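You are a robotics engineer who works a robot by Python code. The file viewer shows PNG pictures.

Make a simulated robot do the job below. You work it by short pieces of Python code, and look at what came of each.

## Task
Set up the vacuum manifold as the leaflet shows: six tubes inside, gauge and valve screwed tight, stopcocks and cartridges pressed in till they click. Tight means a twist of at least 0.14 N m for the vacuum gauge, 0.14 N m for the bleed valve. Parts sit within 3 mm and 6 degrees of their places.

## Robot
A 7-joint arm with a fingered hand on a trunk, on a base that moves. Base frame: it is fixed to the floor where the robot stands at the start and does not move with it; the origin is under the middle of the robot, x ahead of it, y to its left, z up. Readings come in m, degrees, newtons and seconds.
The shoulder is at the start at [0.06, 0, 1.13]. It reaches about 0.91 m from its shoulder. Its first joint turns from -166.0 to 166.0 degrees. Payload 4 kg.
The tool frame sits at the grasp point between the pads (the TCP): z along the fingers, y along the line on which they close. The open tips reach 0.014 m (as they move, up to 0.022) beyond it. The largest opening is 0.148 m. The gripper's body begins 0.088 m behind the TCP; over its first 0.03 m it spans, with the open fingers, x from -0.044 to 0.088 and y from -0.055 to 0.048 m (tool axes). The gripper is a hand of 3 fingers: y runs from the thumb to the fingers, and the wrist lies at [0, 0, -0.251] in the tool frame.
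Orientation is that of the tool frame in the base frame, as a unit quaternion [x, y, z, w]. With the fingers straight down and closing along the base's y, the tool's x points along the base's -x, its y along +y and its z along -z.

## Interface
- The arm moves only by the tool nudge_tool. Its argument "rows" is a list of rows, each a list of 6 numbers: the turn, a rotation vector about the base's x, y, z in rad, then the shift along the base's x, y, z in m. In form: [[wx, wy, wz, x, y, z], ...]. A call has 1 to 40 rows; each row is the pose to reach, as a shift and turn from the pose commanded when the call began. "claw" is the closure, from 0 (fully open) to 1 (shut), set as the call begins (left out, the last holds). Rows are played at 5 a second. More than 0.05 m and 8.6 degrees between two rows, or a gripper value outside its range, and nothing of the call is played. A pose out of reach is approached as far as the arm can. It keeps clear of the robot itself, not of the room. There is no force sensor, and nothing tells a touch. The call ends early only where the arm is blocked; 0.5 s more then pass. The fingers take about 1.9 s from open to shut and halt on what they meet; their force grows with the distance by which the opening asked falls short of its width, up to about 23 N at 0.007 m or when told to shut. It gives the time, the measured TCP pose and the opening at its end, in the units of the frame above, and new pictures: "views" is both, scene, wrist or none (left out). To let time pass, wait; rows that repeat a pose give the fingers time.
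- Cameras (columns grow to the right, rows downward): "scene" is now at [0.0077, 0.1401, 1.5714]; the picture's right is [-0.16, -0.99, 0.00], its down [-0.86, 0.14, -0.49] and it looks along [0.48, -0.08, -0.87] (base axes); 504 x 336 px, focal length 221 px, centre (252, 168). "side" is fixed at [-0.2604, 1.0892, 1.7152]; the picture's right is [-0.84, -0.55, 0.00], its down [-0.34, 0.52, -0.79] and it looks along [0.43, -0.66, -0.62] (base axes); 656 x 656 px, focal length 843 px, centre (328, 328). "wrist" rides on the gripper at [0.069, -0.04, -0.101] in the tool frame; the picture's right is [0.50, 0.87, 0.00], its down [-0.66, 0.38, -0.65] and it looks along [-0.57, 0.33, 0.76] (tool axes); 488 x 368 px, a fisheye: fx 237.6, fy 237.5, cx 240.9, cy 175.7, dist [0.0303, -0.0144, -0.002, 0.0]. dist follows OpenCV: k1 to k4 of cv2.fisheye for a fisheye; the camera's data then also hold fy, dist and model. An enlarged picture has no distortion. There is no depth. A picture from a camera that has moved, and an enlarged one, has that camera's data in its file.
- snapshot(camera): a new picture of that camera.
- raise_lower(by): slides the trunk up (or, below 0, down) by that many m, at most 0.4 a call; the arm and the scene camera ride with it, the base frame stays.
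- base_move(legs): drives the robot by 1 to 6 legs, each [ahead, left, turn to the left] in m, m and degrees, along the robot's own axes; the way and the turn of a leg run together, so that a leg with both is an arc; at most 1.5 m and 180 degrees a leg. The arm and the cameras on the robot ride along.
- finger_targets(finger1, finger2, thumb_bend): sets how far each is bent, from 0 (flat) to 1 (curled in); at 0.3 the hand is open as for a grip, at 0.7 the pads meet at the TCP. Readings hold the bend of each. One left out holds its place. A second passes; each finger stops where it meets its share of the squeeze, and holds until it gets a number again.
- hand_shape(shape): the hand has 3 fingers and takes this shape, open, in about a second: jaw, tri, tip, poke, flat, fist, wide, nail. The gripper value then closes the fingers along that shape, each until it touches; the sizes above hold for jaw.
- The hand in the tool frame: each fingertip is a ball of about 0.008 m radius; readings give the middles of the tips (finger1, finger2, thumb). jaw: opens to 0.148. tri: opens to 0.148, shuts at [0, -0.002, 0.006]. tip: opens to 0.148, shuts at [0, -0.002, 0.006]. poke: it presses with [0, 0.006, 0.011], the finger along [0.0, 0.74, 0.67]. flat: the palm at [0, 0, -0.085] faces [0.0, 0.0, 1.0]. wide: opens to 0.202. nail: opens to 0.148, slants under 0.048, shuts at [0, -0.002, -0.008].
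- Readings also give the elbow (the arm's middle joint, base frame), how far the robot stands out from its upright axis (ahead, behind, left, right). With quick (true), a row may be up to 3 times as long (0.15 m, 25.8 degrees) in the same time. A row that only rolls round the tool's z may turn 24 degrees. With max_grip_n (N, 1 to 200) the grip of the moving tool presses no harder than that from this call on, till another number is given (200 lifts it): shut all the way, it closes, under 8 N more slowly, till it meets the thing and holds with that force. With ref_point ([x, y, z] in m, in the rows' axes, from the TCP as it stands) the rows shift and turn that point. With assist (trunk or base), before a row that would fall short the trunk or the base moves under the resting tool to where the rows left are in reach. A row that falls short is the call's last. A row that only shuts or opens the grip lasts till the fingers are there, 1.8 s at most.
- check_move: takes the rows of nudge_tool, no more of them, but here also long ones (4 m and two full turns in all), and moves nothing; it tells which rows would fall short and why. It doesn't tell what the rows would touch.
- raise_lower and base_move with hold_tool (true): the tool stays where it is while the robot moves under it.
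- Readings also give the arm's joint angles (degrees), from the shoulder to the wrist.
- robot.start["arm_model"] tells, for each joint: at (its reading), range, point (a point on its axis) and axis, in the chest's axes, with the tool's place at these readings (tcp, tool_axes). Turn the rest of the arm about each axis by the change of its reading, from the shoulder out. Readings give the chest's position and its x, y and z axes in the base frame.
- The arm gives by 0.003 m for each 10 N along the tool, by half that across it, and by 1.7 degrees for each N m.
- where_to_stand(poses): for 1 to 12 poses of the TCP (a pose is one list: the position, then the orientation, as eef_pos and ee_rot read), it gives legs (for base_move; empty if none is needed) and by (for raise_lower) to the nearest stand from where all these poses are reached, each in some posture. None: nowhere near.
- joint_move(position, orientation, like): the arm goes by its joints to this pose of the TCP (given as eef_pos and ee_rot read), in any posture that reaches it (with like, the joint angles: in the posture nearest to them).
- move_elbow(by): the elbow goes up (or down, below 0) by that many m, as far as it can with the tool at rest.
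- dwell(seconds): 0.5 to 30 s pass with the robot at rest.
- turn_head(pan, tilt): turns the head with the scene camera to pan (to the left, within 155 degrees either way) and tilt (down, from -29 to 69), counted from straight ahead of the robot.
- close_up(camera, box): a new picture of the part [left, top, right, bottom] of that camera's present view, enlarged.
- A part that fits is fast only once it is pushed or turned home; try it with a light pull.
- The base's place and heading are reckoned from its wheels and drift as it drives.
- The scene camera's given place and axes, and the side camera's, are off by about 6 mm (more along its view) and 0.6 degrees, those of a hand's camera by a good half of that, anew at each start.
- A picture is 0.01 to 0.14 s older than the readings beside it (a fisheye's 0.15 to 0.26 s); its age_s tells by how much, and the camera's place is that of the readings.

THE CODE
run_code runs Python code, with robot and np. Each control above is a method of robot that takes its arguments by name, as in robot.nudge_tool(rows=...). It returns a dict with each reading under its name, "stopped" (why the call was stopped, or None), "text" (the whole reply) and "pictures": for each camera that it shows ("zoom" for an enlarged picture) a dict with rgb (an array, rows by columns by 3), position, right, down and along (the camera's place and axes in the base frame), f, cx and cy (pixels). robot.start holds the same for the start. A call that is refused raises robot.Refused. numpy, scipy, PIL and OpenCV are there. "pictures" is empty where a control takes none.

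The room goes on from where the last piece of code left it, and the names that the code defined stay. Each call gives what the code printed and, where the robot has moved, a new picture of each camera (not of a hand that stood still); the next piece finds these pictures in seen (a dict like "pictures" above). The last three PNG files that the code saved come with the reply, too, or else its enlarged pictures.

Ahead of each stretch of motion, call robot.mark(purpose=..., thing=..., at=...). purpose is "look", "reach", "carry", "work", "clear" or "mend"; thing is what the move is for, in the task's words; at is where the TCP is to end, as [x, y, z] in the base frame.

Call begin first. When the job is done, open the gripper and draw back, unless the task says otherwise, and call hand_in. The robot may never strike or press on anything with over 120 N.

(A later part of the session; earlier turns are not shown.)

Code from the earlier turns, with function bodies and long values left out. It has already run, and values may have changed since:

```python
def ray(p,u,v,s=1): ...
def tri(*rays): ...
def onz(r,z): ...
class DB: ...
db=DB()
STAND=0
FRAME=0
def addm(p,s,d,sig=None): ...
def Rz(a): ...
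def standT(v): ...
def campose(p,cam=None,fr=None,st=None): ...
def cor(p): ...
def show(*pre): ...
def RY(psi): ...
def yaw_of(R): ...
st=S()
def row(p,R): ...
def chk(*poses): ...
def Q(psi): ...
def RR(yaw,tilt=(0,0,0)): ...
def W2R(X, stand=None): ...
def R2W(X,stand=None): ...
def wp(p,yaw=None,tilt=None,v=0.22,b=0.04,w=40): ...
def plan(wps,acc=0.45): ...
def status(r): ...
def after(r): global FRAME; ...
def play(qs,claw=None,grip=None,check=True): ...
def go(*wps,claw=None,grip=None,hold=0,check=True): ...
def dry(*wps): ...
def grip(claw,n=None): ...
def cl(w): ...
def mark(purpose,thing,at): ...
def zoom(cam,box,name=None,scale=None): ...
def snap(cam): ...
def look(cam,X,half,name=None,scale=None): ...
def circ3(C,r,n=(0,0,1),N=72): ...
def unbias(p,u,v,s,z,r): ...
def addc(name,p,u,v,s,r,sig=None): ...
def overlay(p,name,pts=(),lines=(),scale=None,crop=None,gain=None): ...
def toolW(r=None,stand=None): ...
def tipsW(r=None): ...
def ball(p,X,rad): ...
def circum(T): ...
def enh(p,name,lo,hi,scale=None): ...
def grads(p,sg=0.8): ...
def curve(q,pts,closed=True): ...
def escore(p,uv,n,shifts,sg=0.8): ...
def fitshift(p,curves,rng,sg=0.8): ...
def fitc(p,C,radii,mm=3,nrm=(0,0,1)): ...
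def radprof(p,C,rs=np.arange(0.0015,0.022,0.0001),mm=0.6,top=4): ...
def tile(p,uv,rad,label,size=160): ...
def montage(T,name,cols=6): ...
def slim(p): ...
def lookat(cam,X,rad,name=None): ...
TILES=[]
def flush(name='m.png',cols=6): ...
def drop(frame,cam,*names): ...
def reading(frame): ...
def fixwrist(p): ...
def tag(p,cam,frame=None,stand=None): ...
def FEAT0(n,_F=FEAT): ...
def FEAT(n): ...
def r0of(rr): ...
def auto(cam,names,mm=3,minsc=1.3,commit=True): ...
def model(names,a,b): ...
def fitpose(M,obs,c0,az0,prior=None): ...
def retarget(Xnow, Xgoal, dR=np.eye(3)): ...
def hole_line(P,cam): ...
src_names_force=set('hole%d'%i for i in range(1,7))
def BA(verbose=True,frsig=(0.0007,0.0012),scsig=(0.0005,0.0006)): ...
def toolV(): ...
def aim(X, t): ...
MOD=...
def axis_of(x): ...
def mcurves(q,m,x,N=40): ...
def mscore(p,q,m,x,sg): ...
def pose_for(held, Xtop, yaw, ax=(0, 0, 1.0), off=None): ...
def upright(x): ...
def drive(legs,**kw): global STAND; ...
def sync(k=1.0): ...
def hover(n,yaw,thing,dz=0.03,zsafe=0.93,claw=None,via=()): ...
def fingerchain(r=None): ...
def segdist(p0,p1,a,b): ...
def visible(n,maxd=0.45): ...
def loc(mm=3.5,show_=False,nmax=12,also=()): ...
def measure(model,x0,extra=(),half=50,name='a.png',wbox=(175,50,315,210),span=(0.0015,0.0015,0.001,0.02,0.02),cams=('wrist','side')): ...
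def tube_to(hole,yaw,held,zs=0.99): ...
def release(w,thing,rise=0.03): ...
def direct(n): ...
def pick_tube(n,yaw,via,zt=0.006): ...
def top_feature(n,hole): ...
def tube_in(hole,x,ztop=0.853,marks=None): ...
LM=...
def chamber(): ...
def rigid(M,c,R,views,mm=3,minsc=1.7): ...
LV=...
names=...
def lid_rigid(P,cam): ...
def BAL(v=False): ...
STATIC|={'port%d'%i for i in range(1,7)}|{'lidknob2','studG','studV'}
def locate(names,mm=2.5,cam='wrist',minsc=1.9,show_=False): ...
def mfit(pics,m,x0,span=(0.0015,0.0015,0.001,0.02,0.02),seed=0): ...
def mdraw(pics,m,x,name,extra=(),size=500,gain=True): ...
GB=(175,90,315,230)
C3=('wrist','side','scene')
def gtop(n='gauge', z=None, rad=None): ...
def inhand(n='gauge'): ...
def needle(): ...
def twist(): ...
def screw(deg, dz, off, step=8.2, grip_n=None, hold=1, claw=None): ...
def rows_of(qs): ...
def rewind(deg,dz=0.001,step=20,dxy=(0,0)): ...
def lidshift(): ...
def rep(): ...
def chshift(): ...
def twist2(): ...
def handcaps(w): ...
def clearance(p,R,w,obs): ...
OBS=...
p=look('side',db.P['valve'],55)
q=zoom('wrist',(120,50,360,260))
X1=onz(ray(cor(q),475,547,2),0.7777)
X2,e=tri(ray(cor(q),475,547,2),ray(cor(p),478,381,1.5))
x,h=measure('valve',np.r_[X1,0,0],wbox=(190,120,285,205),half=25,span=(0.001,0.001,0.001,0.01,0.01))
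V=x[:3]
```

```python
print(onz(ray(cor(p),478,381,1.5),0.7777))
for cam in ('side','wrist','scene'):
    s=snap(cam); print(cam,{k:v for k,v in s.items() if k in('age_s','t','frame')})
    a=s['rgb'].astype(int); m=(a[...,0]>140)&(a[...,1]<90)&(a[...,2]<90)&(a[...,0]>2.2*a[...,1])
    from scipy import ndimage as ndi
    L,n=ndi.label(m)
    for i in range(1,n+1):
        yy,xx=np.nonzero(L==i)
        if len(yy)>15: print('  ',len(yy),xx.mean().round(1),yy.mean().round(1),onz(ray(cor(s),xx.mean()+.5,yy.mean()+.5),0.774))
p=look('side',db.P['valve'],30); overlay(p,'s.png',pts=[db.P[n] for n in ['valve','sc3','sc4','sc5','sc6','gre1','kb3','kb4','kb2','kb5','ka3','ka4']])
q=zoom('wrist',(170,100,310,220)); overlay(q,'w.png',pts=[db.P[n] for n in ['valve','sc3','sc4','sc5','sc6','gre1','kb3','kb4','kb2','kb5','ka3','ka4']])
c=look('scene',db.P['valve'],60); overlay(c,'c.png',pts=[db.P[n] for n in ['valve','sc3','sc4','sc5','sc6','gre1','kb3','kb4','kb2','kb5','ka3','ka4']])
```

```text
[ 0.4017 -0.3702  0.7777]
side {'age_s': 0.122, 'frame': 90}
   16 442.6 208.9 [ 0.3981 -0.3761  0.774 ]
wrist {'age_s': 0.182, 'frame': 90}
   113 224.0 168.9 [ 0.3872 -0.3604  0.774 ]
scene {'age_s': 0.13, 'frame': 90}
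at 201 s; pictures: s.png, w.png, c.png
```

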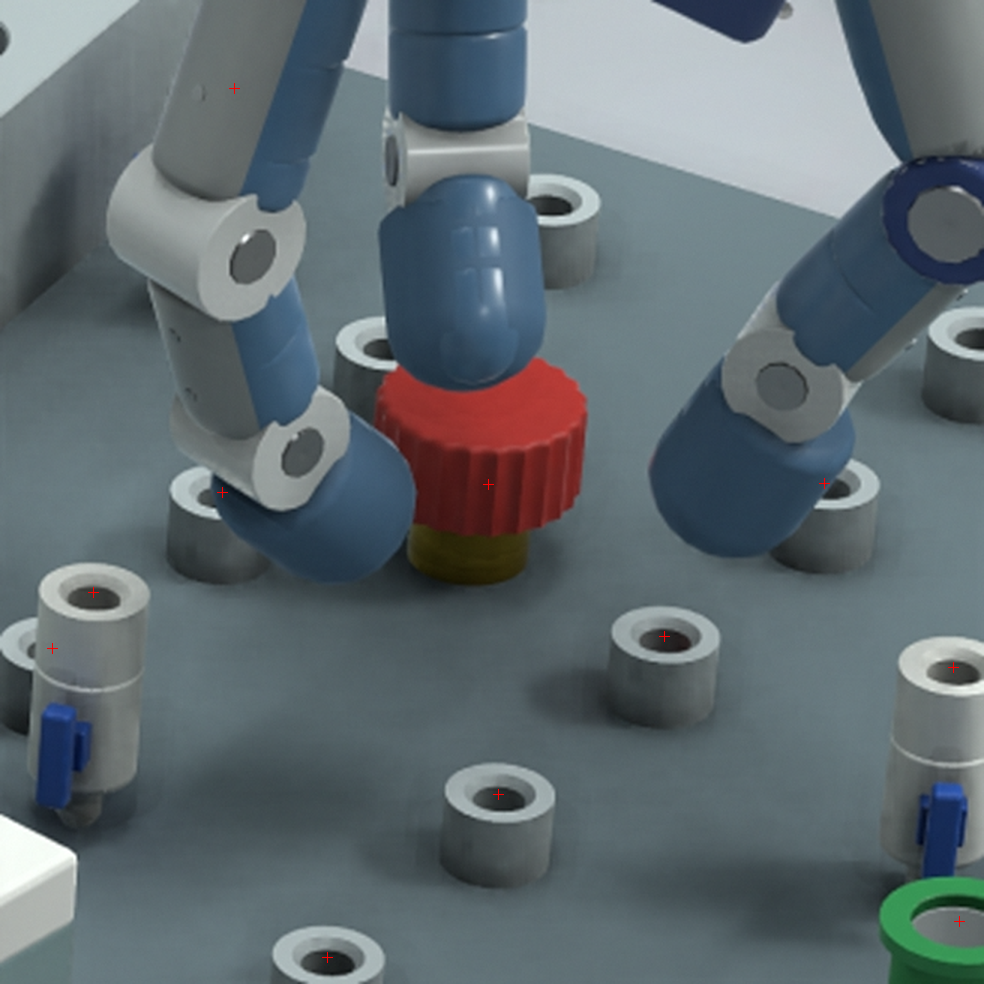

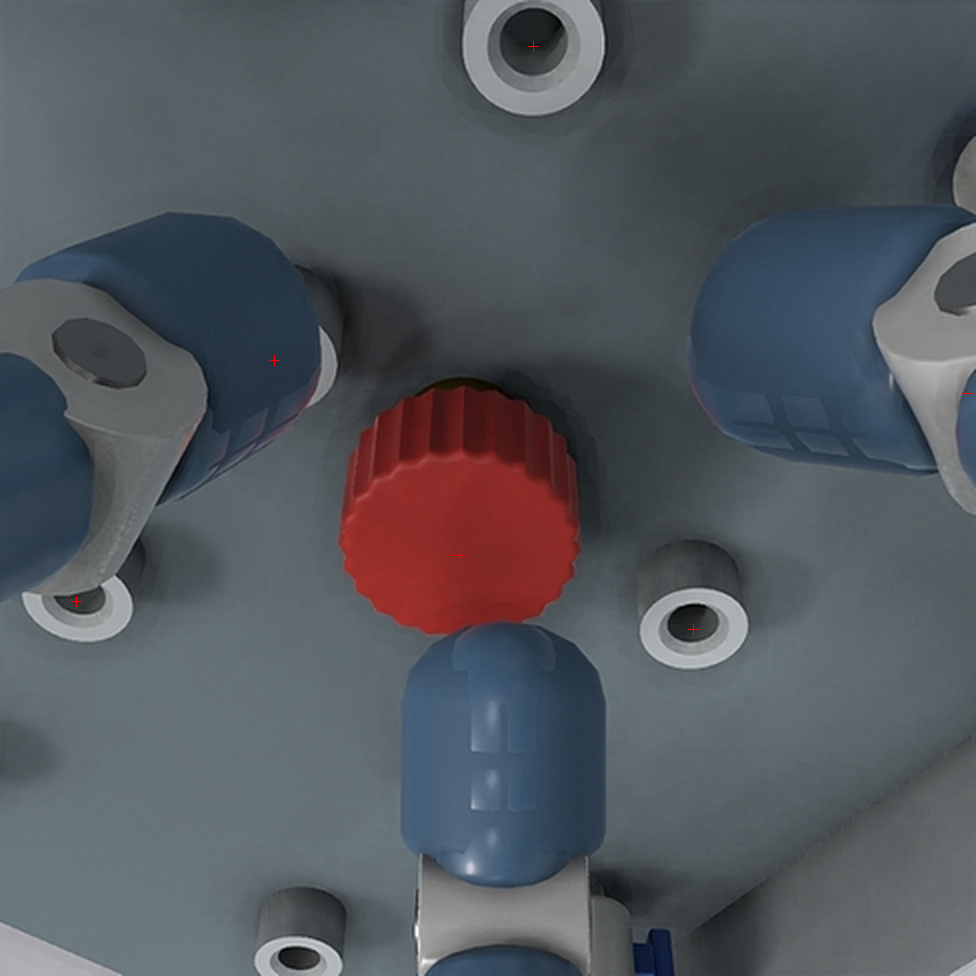

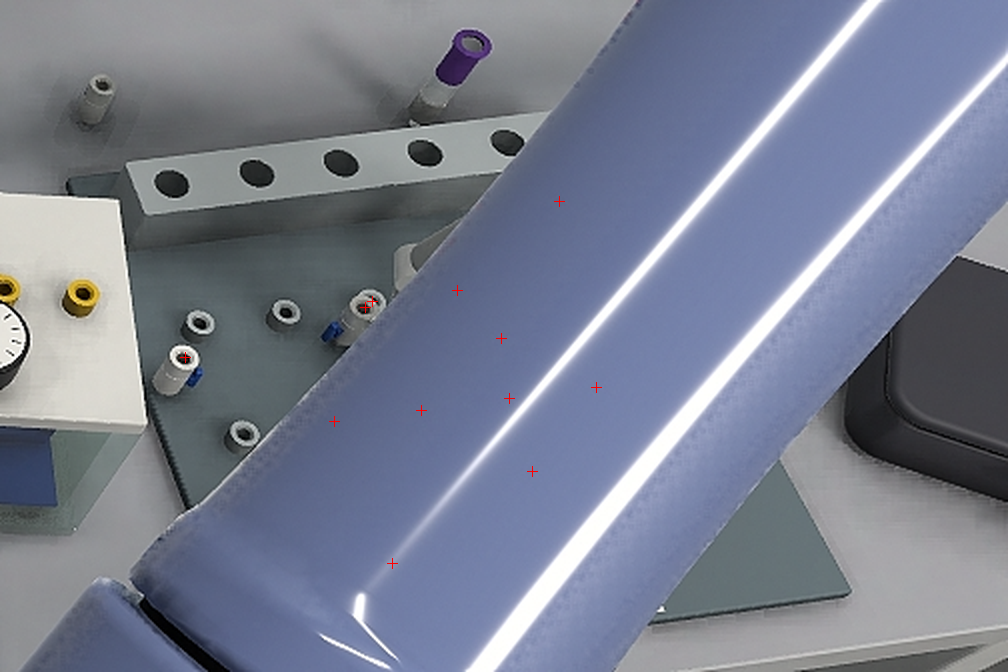

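```python
r=robot.dwell(seconds=0.5); after(r)
def redblob(cam):
    s=snap(cam); a=s['rgb'].astype(int); m=(a[...,0]>110)&(a[...,1]<90)&(a[...,2]<90)&(a[...,0]>2.2*a[...,1]); L,n=ndi.label(m)
    for i in range(1,n+1):
        yy,xx=np.nonzero(L==i)
        if len(yy)>15: print(cam,len(yy),xx.mean().round(1),yy.mean().round(1),onz(ray(cor(s),xx.mean()+.5,yy.mean()+.5),0.773))
redblob('side'); redblob('wrist')
p=look('side',db.P['valve'],55); overlay(p,'s.png',pts=[db.P[n] for n in ['valve','sc3','sc4','sc5','sc6','gre1','kb3','kb4','kb2','kb5','ka3','ka4']])
q=zoom('wrist',(150,90,330,240)); overlay(q,'w.png',pts=[db.P[n] for n in ['valve','sc3','sc4','sc5','sc6','gre1','kb3','kb4','kb2','kb5','ka3','ka4']])
```

```text
t 201.7 pos [0.3748, -0.3267, 0.8124] err mm [ 1.5 -0.2 -0.1] rot err [-0.08 -0.09 -0.3 ] w 0.0388 J [52.6, 55.5, -1.1, 85.1, 1.3, 39.4, -62.1] elb [ 0.24 -0.13  1.29] chz 1.1294  
side 16 441.9 208.1 [ 0.4015 -0.3797  0.773 ]
wrist 193 221.1 192.1 [ 0.4005 -0.3821  0.773 ]
at 202 s; pictures: scene, wrist, side, s.png, w.png
```

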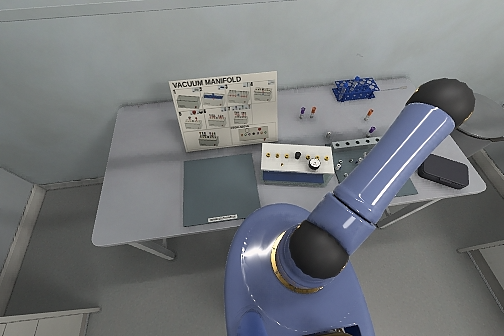

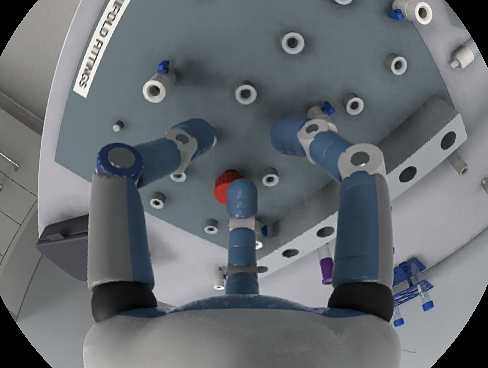

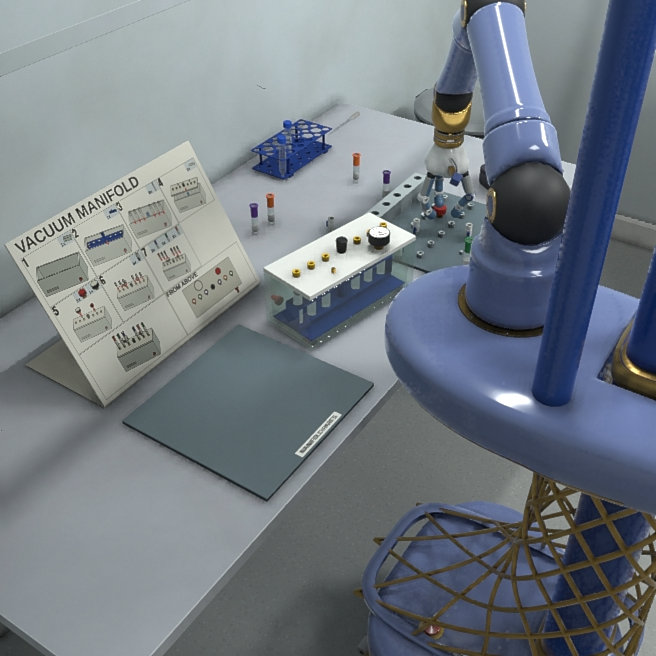

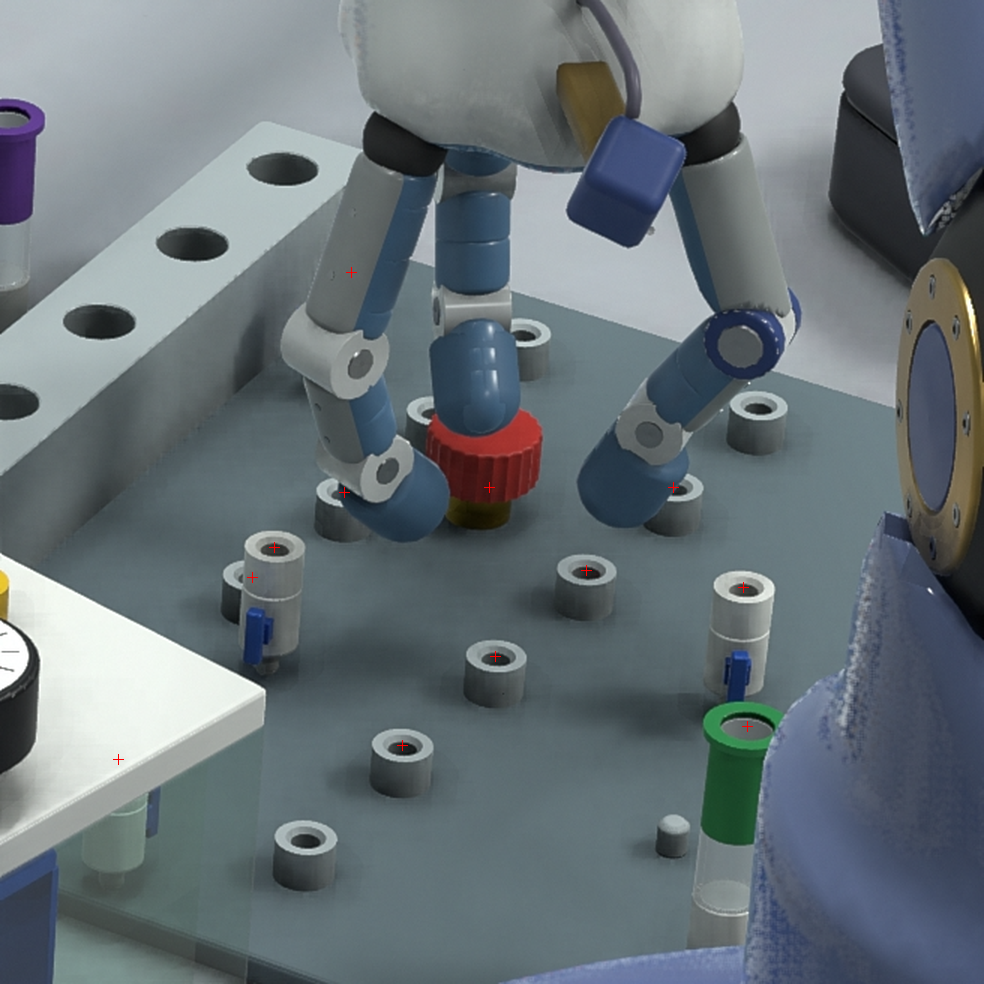

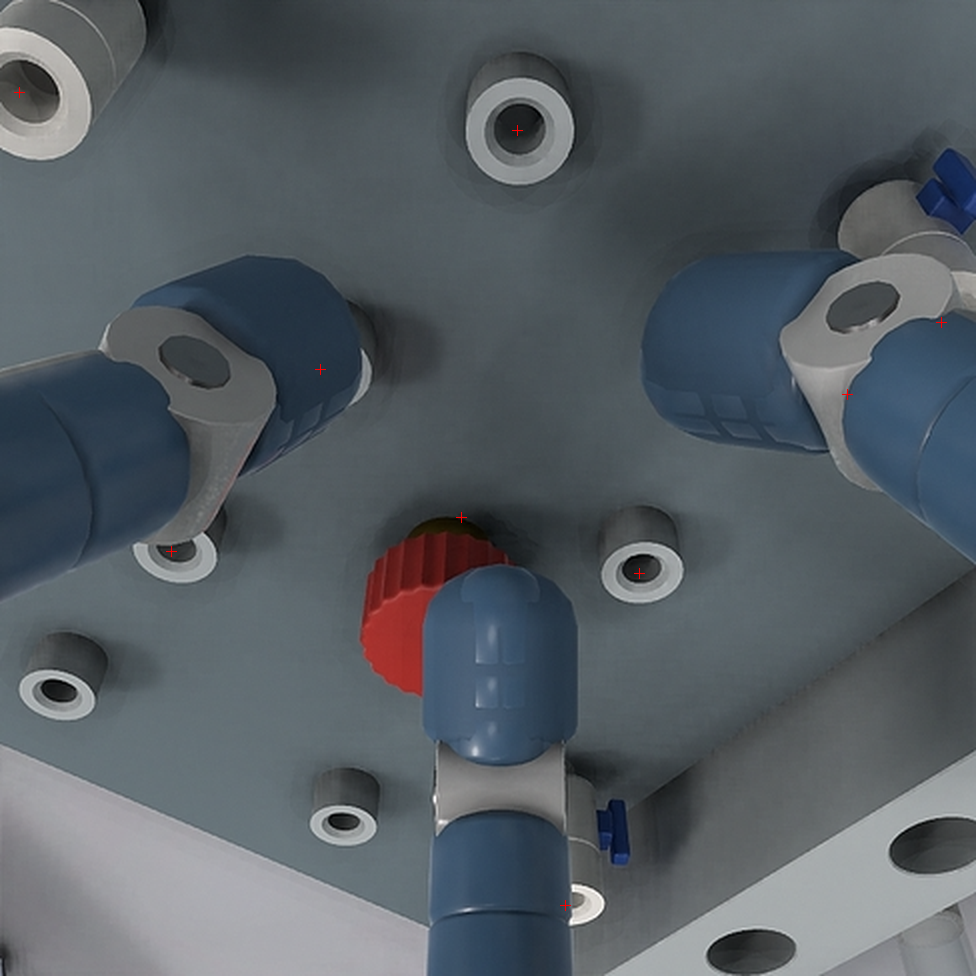

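```python
loc()
x,h=measure('valve',np.r_[0.404,-0.3745,0.7777,0,0],wbox=(190,145,275,220),half=25,span=(0.0015,0.0015,0.0005,0.005,0.005))
db.P['valve']=x[:3].copy(); V=x[:3]
for zt in (0.0035,0.005):
  print()
  for y in range(-130,-10,6):
    c=clearance(V+[0,0,zt],RY(y),0.036,OBS); print(y,round(c[0]*1000,1),c[1],end=' | ')
```

```text
locate [-0.19 -0.11 -0.45] [-0.03 -0.06  0.03] kb3:0.3 sc6:0.2 ka4:0.2 kb2:0.2 kb5:0.3 ka2:0.2 blk4:0.4 kb6:0.2 ka6:0.3 blk2:0.3 sc5:0.4 sc1:0.6 rejected []
fit -4.00 top [ 0.4049 -0.3752  0.7783] tilt [-0.11  0.06] dz wrist 0.2 others -4.00/0.0 -4.00/0.2 -4.00/0.1
in hand [-52.7  20.   34.2] [ 0.1 -0.1]

-130 0.1 ka4 | -124 -1.6 ka4 | -118 -2.6 ka4 | -112 -2.9 ka4 | -106 -2.9 ka4 | -100 -2.9 ka4 | -94 -2.5 ka4 | -88 -2.4 ka5 | -82 -2.9 ka5 | -76 -2.9 ka5 | -70 -2.9 ka5 | -64 -2.8 ka5 | -58 -2.2 ka5 | -52 -0.8 ka5 | -46 1.2 ka5 | -40 3.5 ka5 | -34 6.0 ka5 | -28 7.1 ka4 | -22 4.6 ka4 | -16 2.2 ka4 | 
-130 1.2 ka4 | -124 -0.3 ka4 | -118 -1.2 ka4 | -112 -1.4 ka4 | -106 -1.4 ka4 | -100 -1.4 ka4 | -94 -1.1 ka4 | -88 -1.0 ka5 | -82 -1.4 ka5 | -76 -1.4 ka5 | -70 -1.4 ka5 | -64 -1.3 ka5 | -58 -0.8 ka5 | -52 0.4 ka5 | -46 2.2 ka5 | -40 4.3 ka5 | -34 6.7 ka5 | -28 7.8 ka4 | -22 5.4 ka4 | -16 3.1 ka4 |
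at 202 s; pictures: a.png
```

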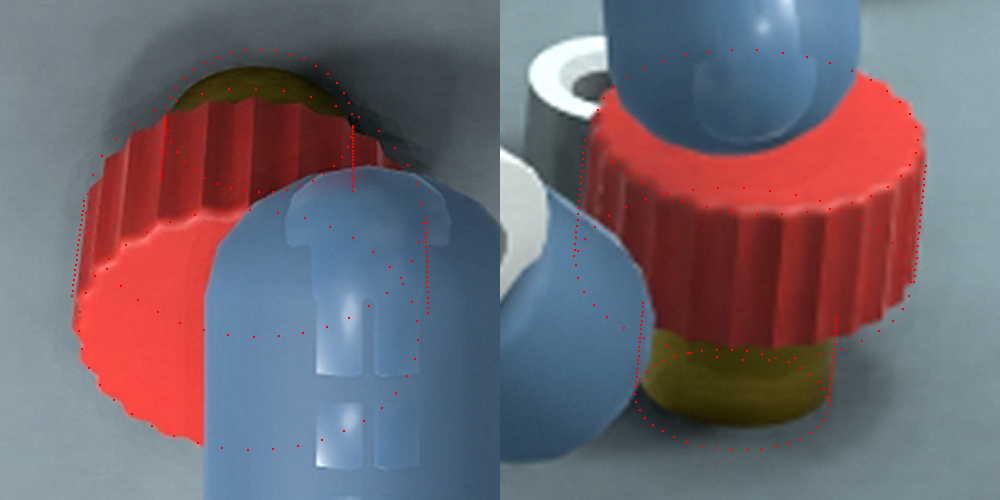

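```python
def pathclear(wps,w,obs):
    qs=plan(list(wps)); c=[clearance(R2W(q[:3]),standT(db.stand[STAND])[0]@RR(q[3],q[4:]),w,obs) for q in qs]; m=min(c); return round(m[0]*1000,1),m[1]
X=W2R(db.P['valve']); W=[wp((st.p+X+[0,0,0.035])/2+[0,0,0.006],-56,v=0.12,b=0.03),wp(X+[0,0,0.028],-30,v=0.12)]
O2=dict(OBS); O2['valve']=(db.P['valve'],0.014); print(pathclear(W,0.038,O2))
assert pathclear(W,0.038,O2)[0]>5
mark('reach','bleed valve',X+[0,0,0.0035]); go(*W,hold=2)
loc(); BA(False)
x,h=measure('valve',np.r_[db.P['valve'],0,0],wbox=(195,95,290,185),half=25,span=(0.0015,0.0015,0.001,0.003,0.003))
```

```text
(np.float64(12.3), 'valve')
t 204.2 pos [0.4014, -0.375, 0.8068] err mm [0.2 0.6 0.5] rot err [ 0.28  0.16 -0.02] w 0.0388 J [59.9, 65.3, 11.0, 65.9, -13.1, 50.2, -106.9] elb [ 0.22 -0.17  1.24] chz 1.1294  
locate [-0.16 -0.31  0.29] [-0.02 -0.06  0.03] ka4:0.2 kb5:0.4 kb4:0.6 sc3:0.5 kb6:0.2 kb3:0.1 blk5:0.2 blk4:0.2 blk6:0.2 kb2:0.4 ka1:0.1 sc5:0.4 rejected []
BA rms 0.44 n 690 big: []
stand 1 [-0.6  0.4] 0.12; stand 2 [-0.3  0.6] 0.23; stand 3 [ 0.8 -2.7] 0.43; frame off [-0.2 -0.2  0.3] [-0.01 -0.05  0.04]
fit -4.70 top [ 0.405  -0.3758  0.7788] tilt [-0.14  0.02] dz wrist -0.5 others -4.70/0.0 -4.70/0.0 -4.70/0.0
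in hand [ 0.1 -0.6 27.5] [0.4 0. ]
at 204 s; pictures: scene, wrist, side, a.png
```

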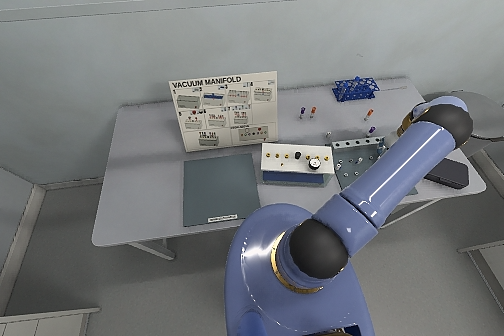

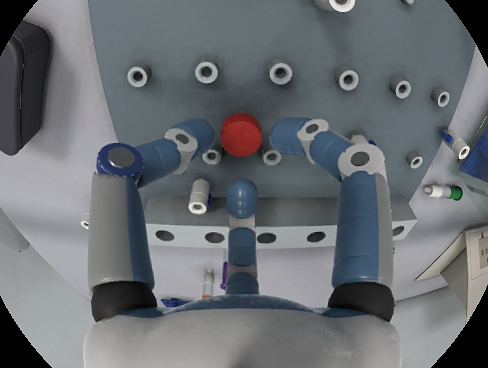

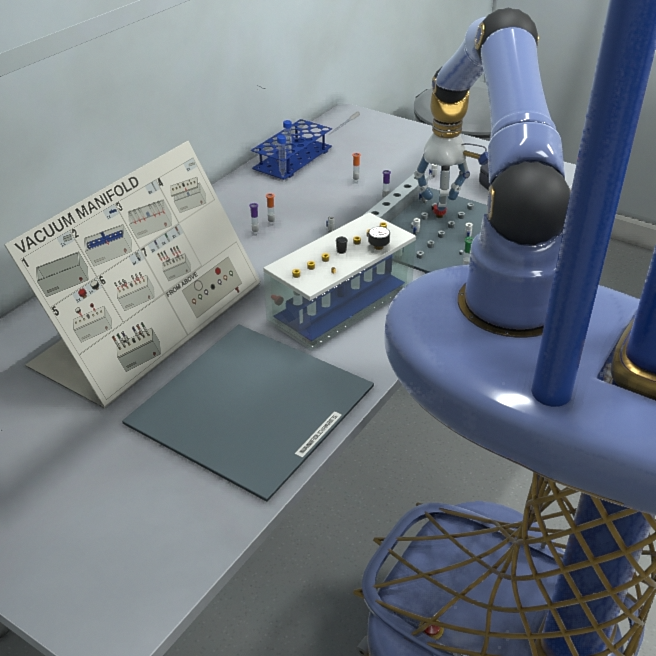

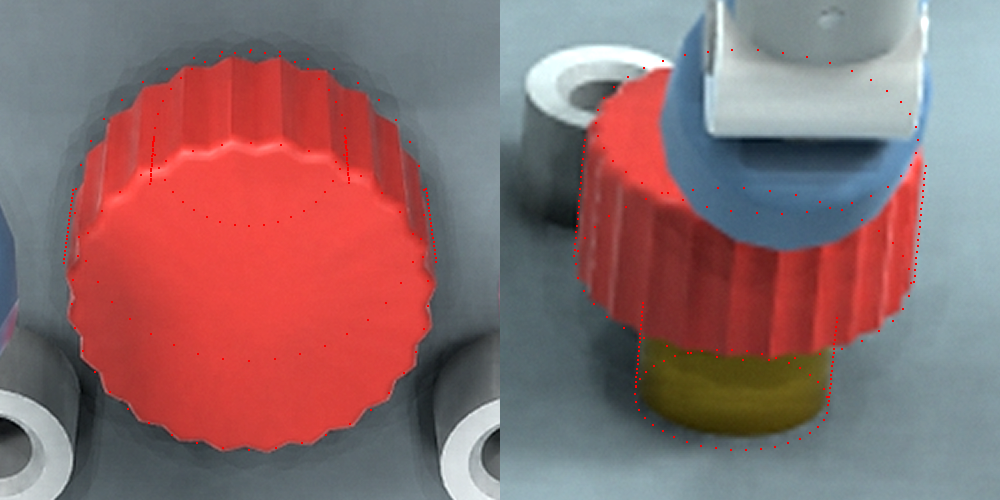

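```python
MOD['valve']=dict(circ=[(0.0132,0,1.5),(0.0135,0.0137,1),(0.0077,0.024,0.5)],sil=[(0.0137,0.002,0.013,1),(0.0077,0.016,0.0235,0.7)],L=0.024,sat=4.0)
X=np.array([x[0]-0.0002,x[1],0.7783]); db.P['valve']=X
pn=aim(X,[0,0,0.004]); print(pn-st.p)
go(wp(pn,v=0.06)); grip(1.0,10); print(circum(st.r['fingertips']))
loc(); x,held=measure('valve',np.r_[X,0,0],wbox=GB,half=25,span=(0.0015,0.0015,0.001,0.02,0.02))
```

```text
[-0.0007 -0.0004 -0.024 ]
t 205.4 pos [0.4008, -0.3755, 0.7826] err mm [0.3 0.5 0.4] rot err [ 0.28  0.16 -0.02] w 0.0388 J [59.8, 67.9, 10.7, 65.2, -13.4, 48.3, -106.8] elb [ 0.23 -0.18  1.22] chz 1.1294  
t 206.7 pos [0.4011, -0.3748, 0.7839] err mm [0.6 1.2 1.7] rot err [ 0.28  0.16 -0.02] w 0.022 J [59.8, 67.9, 10.7, 65.1, -13.4, 48.3, -106.8] elb [ 0.23 -0.18  1.22] chz 1.1293  
(array([-0.0003,  0.0022]), np.float64(0.018931516233507528))
locate [ 0.04 -0.83  0.32] [-0.02 -0.01 -0.02] ka4:0.3 kb5:0.1 kb4:0.3 sc3:0.2 kb6:0.2 kb3:0.1 blk5:0.2 blk4:0.3 kb2:0.0 kb1:0.2 sc2:0.2 rejected []
fit -4.47 top [ 0.4054 -0.374   0.778 ] tilt [-0.06 -0.04] dz wrist 0.3 others -4.47/0.0 -4.47/0.0 -4.44/1.0
in hand [-0.4  1.1  4.7] [ 0.3 -0. ]
at 207 s; pictures: scene, wrist, side, a.png
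```

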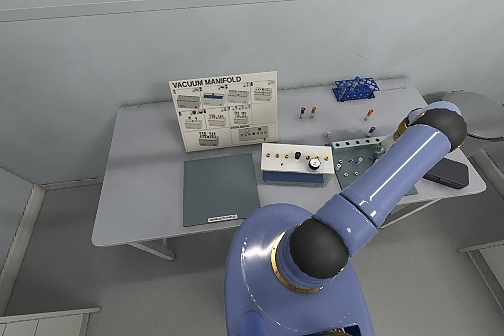

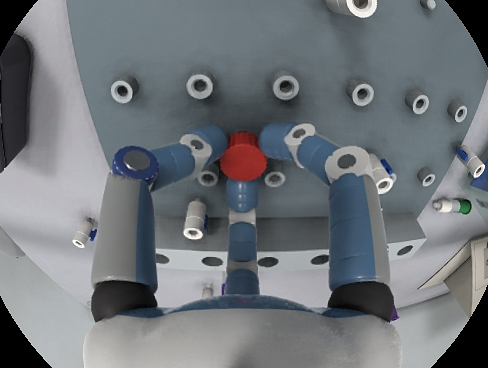

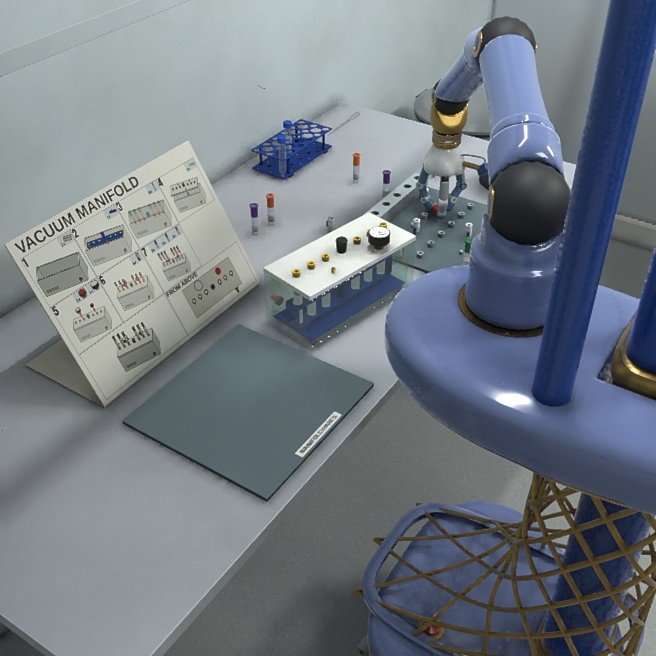

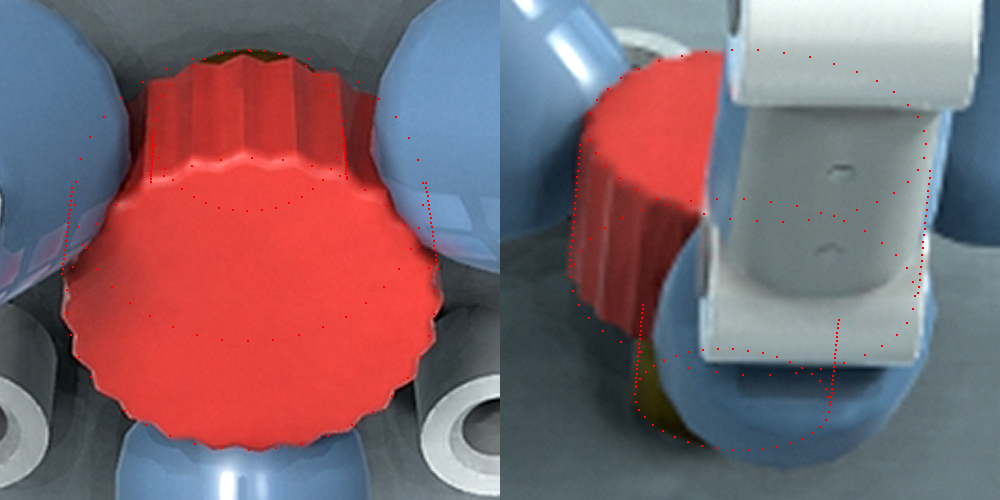

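```python
print(db.groups.keys(),{g:L for g,L in db.groups.items() if any(n.startswith(('port','stud','lidknob2')) for n in L)})
print(src_names_force); print(LM); print(names); print(LV)
from collections import Counter
print(Counter(o[0] for o in db.obs))
```

```text
dict_keys(['tubetop', 'cart', 'sock', 'blk', 'feet', 'lidp', 'lidc', 'rackh', 'sct', 'scm', 'chtop', 'hole', 'intube']) {}
{'lidknob2', 'studG', 'port6', 'hole3', 'port1', 'port5', 'hole2', 'studV', 'hole6', 'hole4', 'hole1', 'hole5', 'port4'}
{'lidp1': array([0.1099, 0.    , 0.    ]), 'lidp2': array([0.0749, 0.    , 0.    ]), 'lidp3': array([0.04, 0.  , 0.  ]), 'lidp4': array([-0.04,  0.  ,  0.  ]), 'lidp5': array([-0.0749,  0.    ,  0.    ]), 'lidp6': array([-0.1099,  0.    ,  0.    ]), 'lidc1': array([ 0.1339, -0.0595, -0.0103]), 'lidc2': array([-0.1345, -0.059 , -0.0103]), 'lidc3': array([-0.1343,  0.059 , -0.0103]), 'lidc4': array([ 0.1341,  0.0593, -0.0102]), 'lidknob': array([0.    , 0.    , 0.0158]), 'studA': array([ 0.0575, -0.038 , -0.0002]), 'studB': array([-0.0575, -0.038 , -0.0002])}
{'port1': 'lidp1', 'port2': 'lidp2', 'port3': 'lidp3', 'port4': 'lidp4', 'port5': 'lidp5', 'port6': 'lidp6', 'studG': 'studA', 'studV': 'studB', 'lidknob2': 'lidknob'}
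{'wrist': ['lidp4', 'lidp5', 'lidp6', 'studA', 'lidknob'], 'side': ['lidp1', 'lidp4', 'lidp5', 'lidp6', 'studA', 'studB'], 'scene': ['lidp4', 'lidp5', 'lidp6', 'studB']}
Counter({'ka1': 32, 'sc1': 29, 'blk1': 26, 'blk2': 25, 'ka2': 24, 'sc5': 23, 'gauge': 22, 'blk4': 20, 'ora1': 19, 'sc4': 19, 'blk3': 18, 'pur1': 16, 'kb2': 16, 'sc6': 15, 'ka4': 15, 'tubeB': 13, 'kb4': 13, 'kb3': 12, 'kb5': 12, 'sc2': 11, 'blk5': 11, 'kb6': 11, 'gre1': 11, 'port5': 11, 'port6': 11, 'port1': 11, 'ka6': 10, 'kb1': 10, 'studV': 10, 'sc3': 9, 'lidknob': 7, 'lidp6': 7, 'blk6': 7, 'hole6': 7, 'ora2': 6, 'lidp4': 6, 'lidp5': 6, 'hole5': 6, 'lidknob2': 6, 'lidp1': 5, 'tubeC': 5, 'rackknob2': 5, 'foot1': 4, 'foot4': 4, 'tubeA': 4, 'tubeD': 4, 'pur2': 4, 'ka5': 4, 'tubeF': 4, 'studB': 4, 'hole1': 4, 'hole2': 4, 'tube_3': 4, 'port4': 4, 'port3': 4, 'lidc3': 3, 'rackknob': 3, 'rackb1': 3, 'rackb2': 3, 'foot2': 3, 'foot3': 3, 'peg2': 3, 'matc': 3, 'lidp2': 3, 'lidp3': 3, 'studA': 3, 'rackh2': 3, 'rackh3': 3, 'rackh4': 3, 'rackh5': 3, 'rackb4': 3, 'ch1': 3, 'ch4': 3, 'speck': 3, 'tube_4': 3, 'tube_5': 3, 'lidc1': 2, 'lidc2': 2, 'lidc4': 2, 'rackh1': 2, 'rackh6': 2, 'rackb3': 2, 'tubeE': 2, 'peg1': 2, 'ch2': 2, 'ch3': 2, 'hole4': 2, 'hole3': 2, 'tube_6': 2, 'studG': 2, 'ka3': 1})
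at 207 s; pictures: none, as the robot has not moved
```

```python
LN={'portB%d'%i:'lidp%d'%i for i in range(1,7)}; LN.update(stud_V='studB',stud_G='studA',lidknob3='lidknob')
for n in ['port1','port2','port3','port4','port5','port6','studV','lidknob2']: STATIC.discard(n)
A=np.array([db.P['port%d'%i] for i in range(1,7)]); lid=dict(c=A.mean(0),az=np.arctan2(*(A[0]-A[5])[1::-1]))
def lidupd(views,mm=2.5,minsc=1.7,show_=False):
    ob=[]; R=Rz(lid['az'])
    for cam,N in views.items():
        for n in N: db.P[n+'_t']=lid['c']+R@LM[n]
        r=auto(cam,[n+'_t' for n in N],mm=mm,commit=False); ob+=[(n[:-2],v[0],v[1][0],v[1][1],1) for n,v in r.items() if v[2]>minsc]
    z0=0.87805; c,_,x=fitpose(LM,ob,lid['c'],lid['az'],prior=lambda x:[(x[2]-z0)/0.00003,x[3]/1e-4,x[4]/1e-4])
    print([(o[0],o[1]['cam'][:2]) for o in ob],'lid moved',((c-lid['c'])*1000).round(2),np.degrees(x[5]-lid['az']).round(2))
    lid.update(c=c,az=x[5])
    for n,m in LN.items(): db.P[n]=c+Rz(x[5])@LM[m]
    db.obs=[o for o in db.obs if o[0] not in LN]
    if show_: flush()
    else: TILES.clear()
lidupd({'side':['lidp1','lidp2','lidp3','lidp4','lidp5','lidp6','studB','lidknob'],'scene':['lidp1','lidp2','lidp3','lidp4','lidp5','lidp6','studB','lidknob']},show_=True)
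for n in LN: print(n,db.P[n])
S=db.P['stud_V']
pn,y,tl=pose_for(dict(top=held['top'],ax=np.array([0,0,-1.])),S+[0,0,0.024+0.007],50); p=st.p
W=[wp([p[0],p[1],0.84],v=0.12,b=0.02),wp([p[0]-0.005,p[1]+0.10,0.955],-15,b=0.06),wp([pn[0],pn[1]-0.03,0.955],y,tl,b=0.03),wp(pn+[0,0,0.02],v=0.12,b=0.01),wp(pn,v=0.08)]
dry(*W); print(pn)
```

```text
pose [0.4184 0.0019 0.8781] tilt [-0.  0.] az -102.77 res [0.4, 0.3, 0.2, 0.1, 0.2, 0.3, 0.1, 0.7, 0.3]
[('lidp1', 'si'), ('lidp3', 'si'), ('lidp4', 'si'), ('lidp5', 'si'), ('lidp6', 'si'), ('studB', 'si'), ('lidknob', 'si'), ('studB', 'sc'), ('lidknob', 'sc')] lid moved [ 1.1  -0.63 -0.61] -0.38
portB1 [ 0.3941 -0.1053  0.8781]
portB2 [ 0.4019 -0.0712  0.8781]
portB3 [ 0.4096 -0.0371  0.8781]
portB4 [0.4273 0.0409 0.8781]
portB5 [0.435  0.075  0.8781]
portB6 [0.4427 0.1091 0.8781]
stud_V [0.3941 0.0664 0.8779]
stud_G [ 0.3687 -0.0458  0.8779]
lidknob3 [0.4184 0.0019 0.8939]
18 every row is in reach
fingertips at the last pose, as now bent (base frame): [[0.376, 0.059, 0.908], [0.397, 0.086, 0.907], [0.408, 0.055, 0.907]]
[0.3944 0.065  0.9136]
at 207 s; pictures: scene, wrist, side, m.png
```

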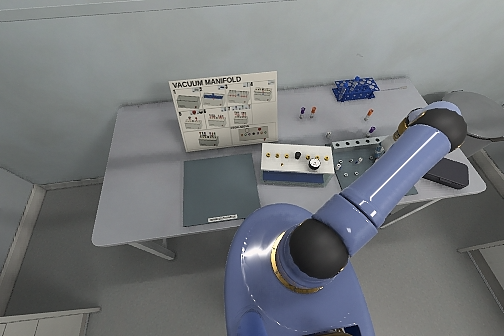

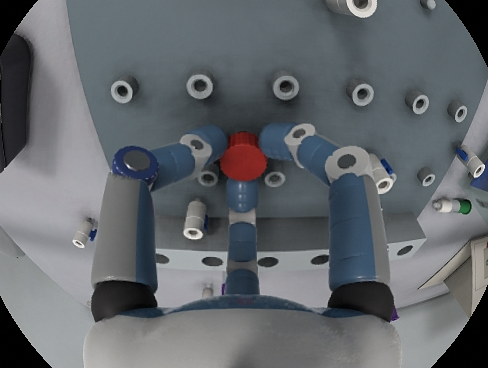

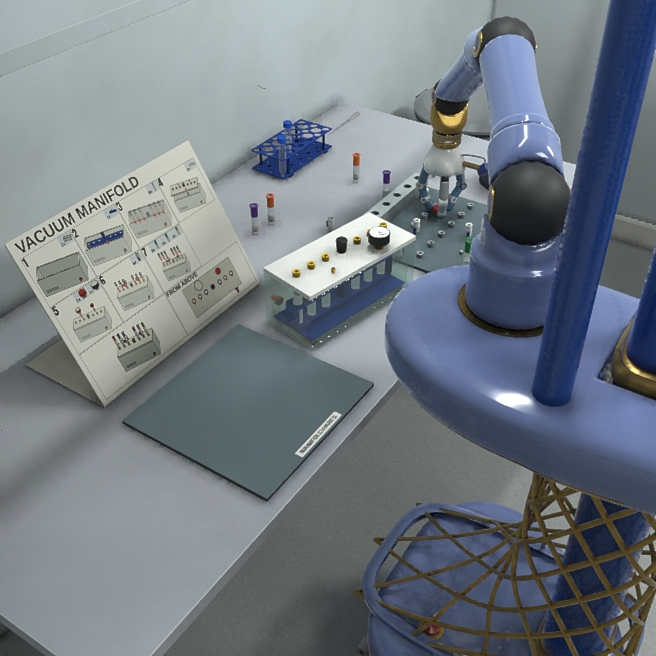

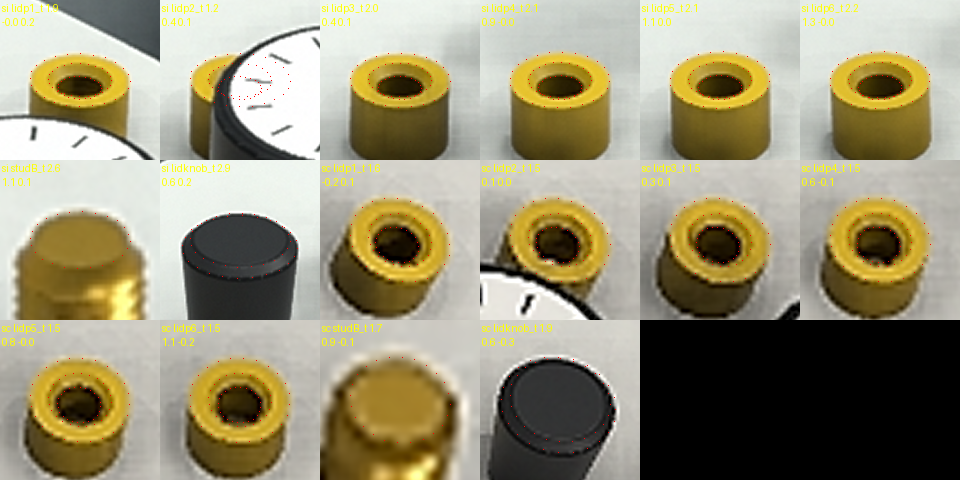

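```python
mark('carry','bleed valve',pn-[0,0,0.013]); go(*W,hold=2)
LL=['portB1','portB3','portB4','portB5','portB6','lidknob3']
def locL(mm=3.5,show_=False,L=None,extra=True):
    N=[n for n in (L or LL) if visible(n)]+([n for n in STATIC if visible(n,0.4)][:5] if extra else [])
    db.fr.pop(('wrist',FRAME),None); drop(FRAME,'wrist'); locate(N,mm=mm,show_=show_); db.obs=[o for o in db.obs if o[0] not in LN]
locL(show_=True); o,Rt=toolV()
x,held=measure('valve',np.r_[o+Rt@held['top'],(Rt@held['ax'])[:2]],[circ3(S,0.003)],wbox=GB,half=25,span=(0.0015,0.0015,0.001,0.025,0.025),cams=C3)
bot=x[:3]-axis_of(x)*0.024; print('bottom-stud',((bot-S)*1000).round(1),'top',((x[:3]-S)*1000).round(1),circum(st.r['fingertips']),st.r["joints allow a turn about the tool's z of"])
```

```text
t 210.9 pos [0.3951, 0.0642, 0.9129] err mm [ 0.7 -0.8 -0.7] rot err [ 0.06  0.15 -0.2 ] w 0.0213 J [36.9, 24.5, 34.8, 131.2, -27.0, 31.1, -121.1] elb [0.2  0.02 1.42] chz 1.1294  
locate [-0.04 -0.33 -0.3 ] [ 0.01  0.02 -0.02] portB4:0.5 portB6:0.5 lidknob3:0.4 rejected []
fit -7.30 top [0.3936 0.0669 0.9082] tilt [-0.54  1.34] dz wrist 0.5 others -7.30/0.0 -7.29/0.2 -7.25/0.2
in hand [-0.3  2.5  5.1] [-0.7  1.4]
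bottom-stud [-0.2 -0.1  6.3] top [-0.5  0.5 30.3] (array([-0.0004,  0.0021]), np.float64(0.01886447331513282)) [360.0, -90.0]
at 211 s; pictures: scene, wrist, side, m.png, a.png
```

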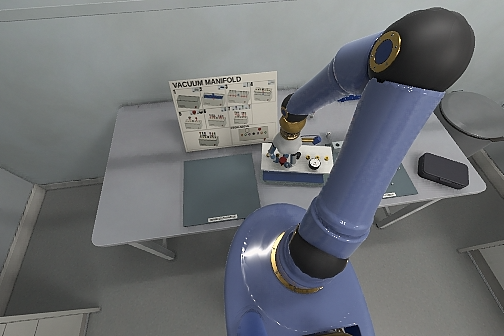

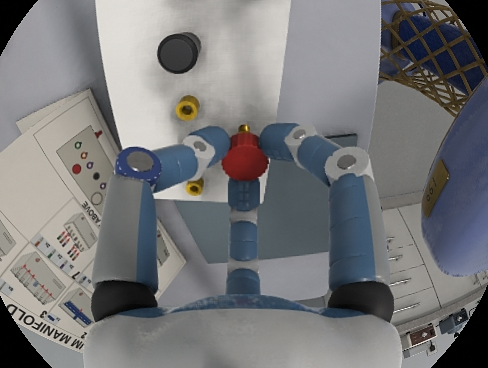

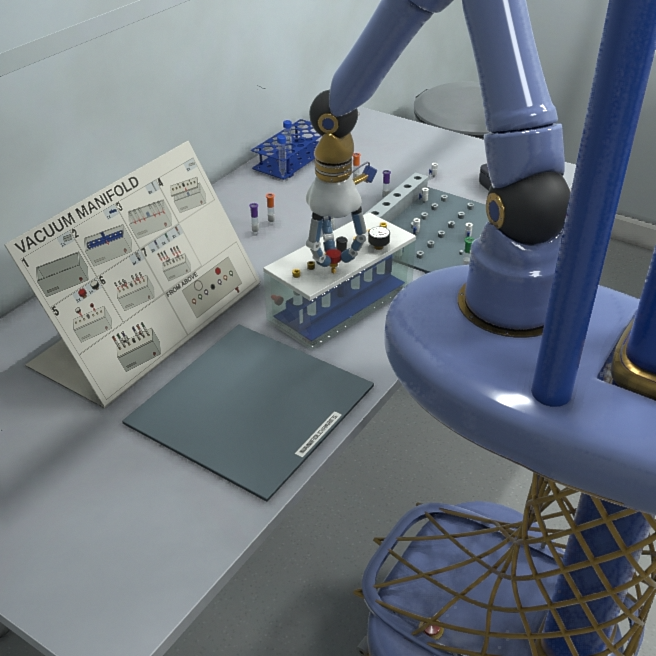

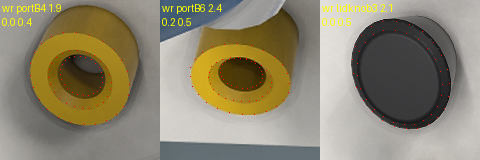

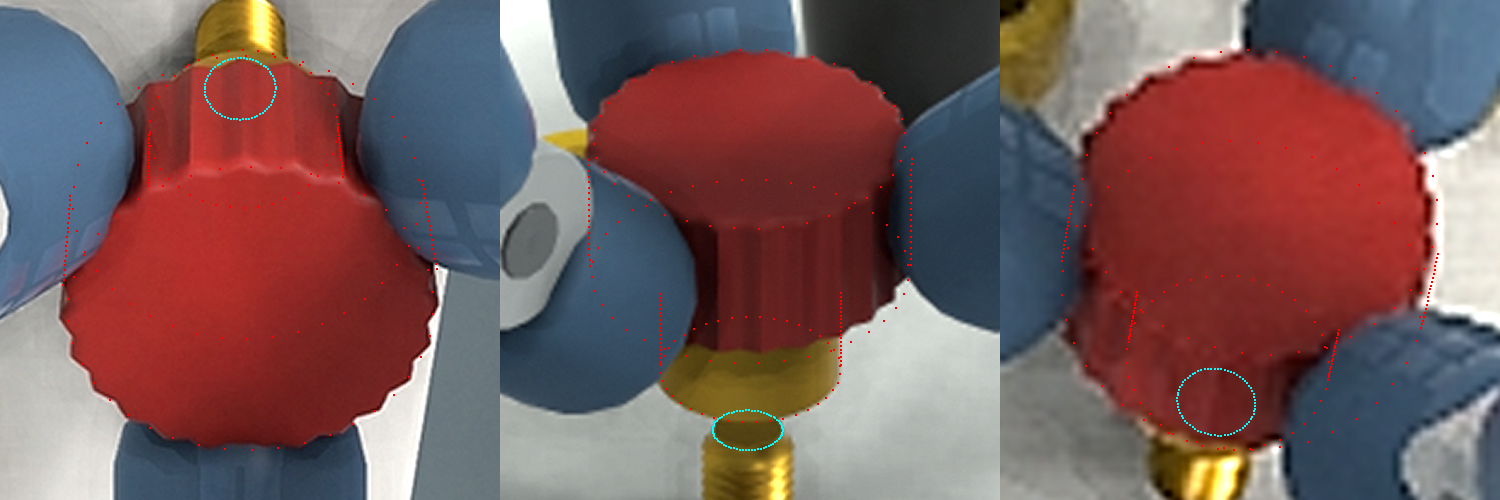

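```python
pn,y,tl=retarget(bot,S+[0,0,0.003],upright(x)); dz=(S[2]+0.003+0.024)-0.8950; print(pn-st.p,y,np.degrees(tl),dz)
go(wp(pn,y,tl,v=0.02,w=6,b=0.001),wp(pn-[0,0,dz],v=0.015),hold=2)
locL(); o,Rt=toolV()
x,held=measure('valve',np.r_[S[:2],0.8955,0,0],[circ3(S,0.003)],wbox=GB,half=25,span=(0.001,0.001,0.0015,0.015,0.015),cams=C3)
print('top-stud',((x[:3]-S)*1000).round(1),'tool',o,toolW()[0])
```

```text
[ 0.0005 -0.0006 -0.0034] 50.0 [ 1.3407  0.5342 -0.    ] 0.009851590694674117
t 212.4 pos [0.3947, 0.0658, 0.9004] err mm [-0.2  1.3  0.1] rot err [ 0.06 -0.01 -0.2 ] w 0.0212 J [37.0, 27.1, 34.0, 130.6, -27.6, 30.0, -121.5] elb [0.21 0.01 1.42] chz 1.1294  
locate [-0.75 -2.   -0.45] [ 0.03  0.   -0.  ] portB4:0.4 portB6:0.2 lidknob3:0.5 rejected []
fit -7.20 top [0.394  0.0664 0.8955] tilt [-0.09  0.24] dz wrist -0.1 others -7.20/0.0 -7.19/0.1 -7.18/0.3
in hand [0.  2.4 4.8] [-0.9  1.6]
top-stud [-0.1  0.  17.7] tool [0.3959 0.0648 0.9003] [0.395  0.0661 0.9004]
at 212 s; pictures: scene, wrist, side, a.png
```

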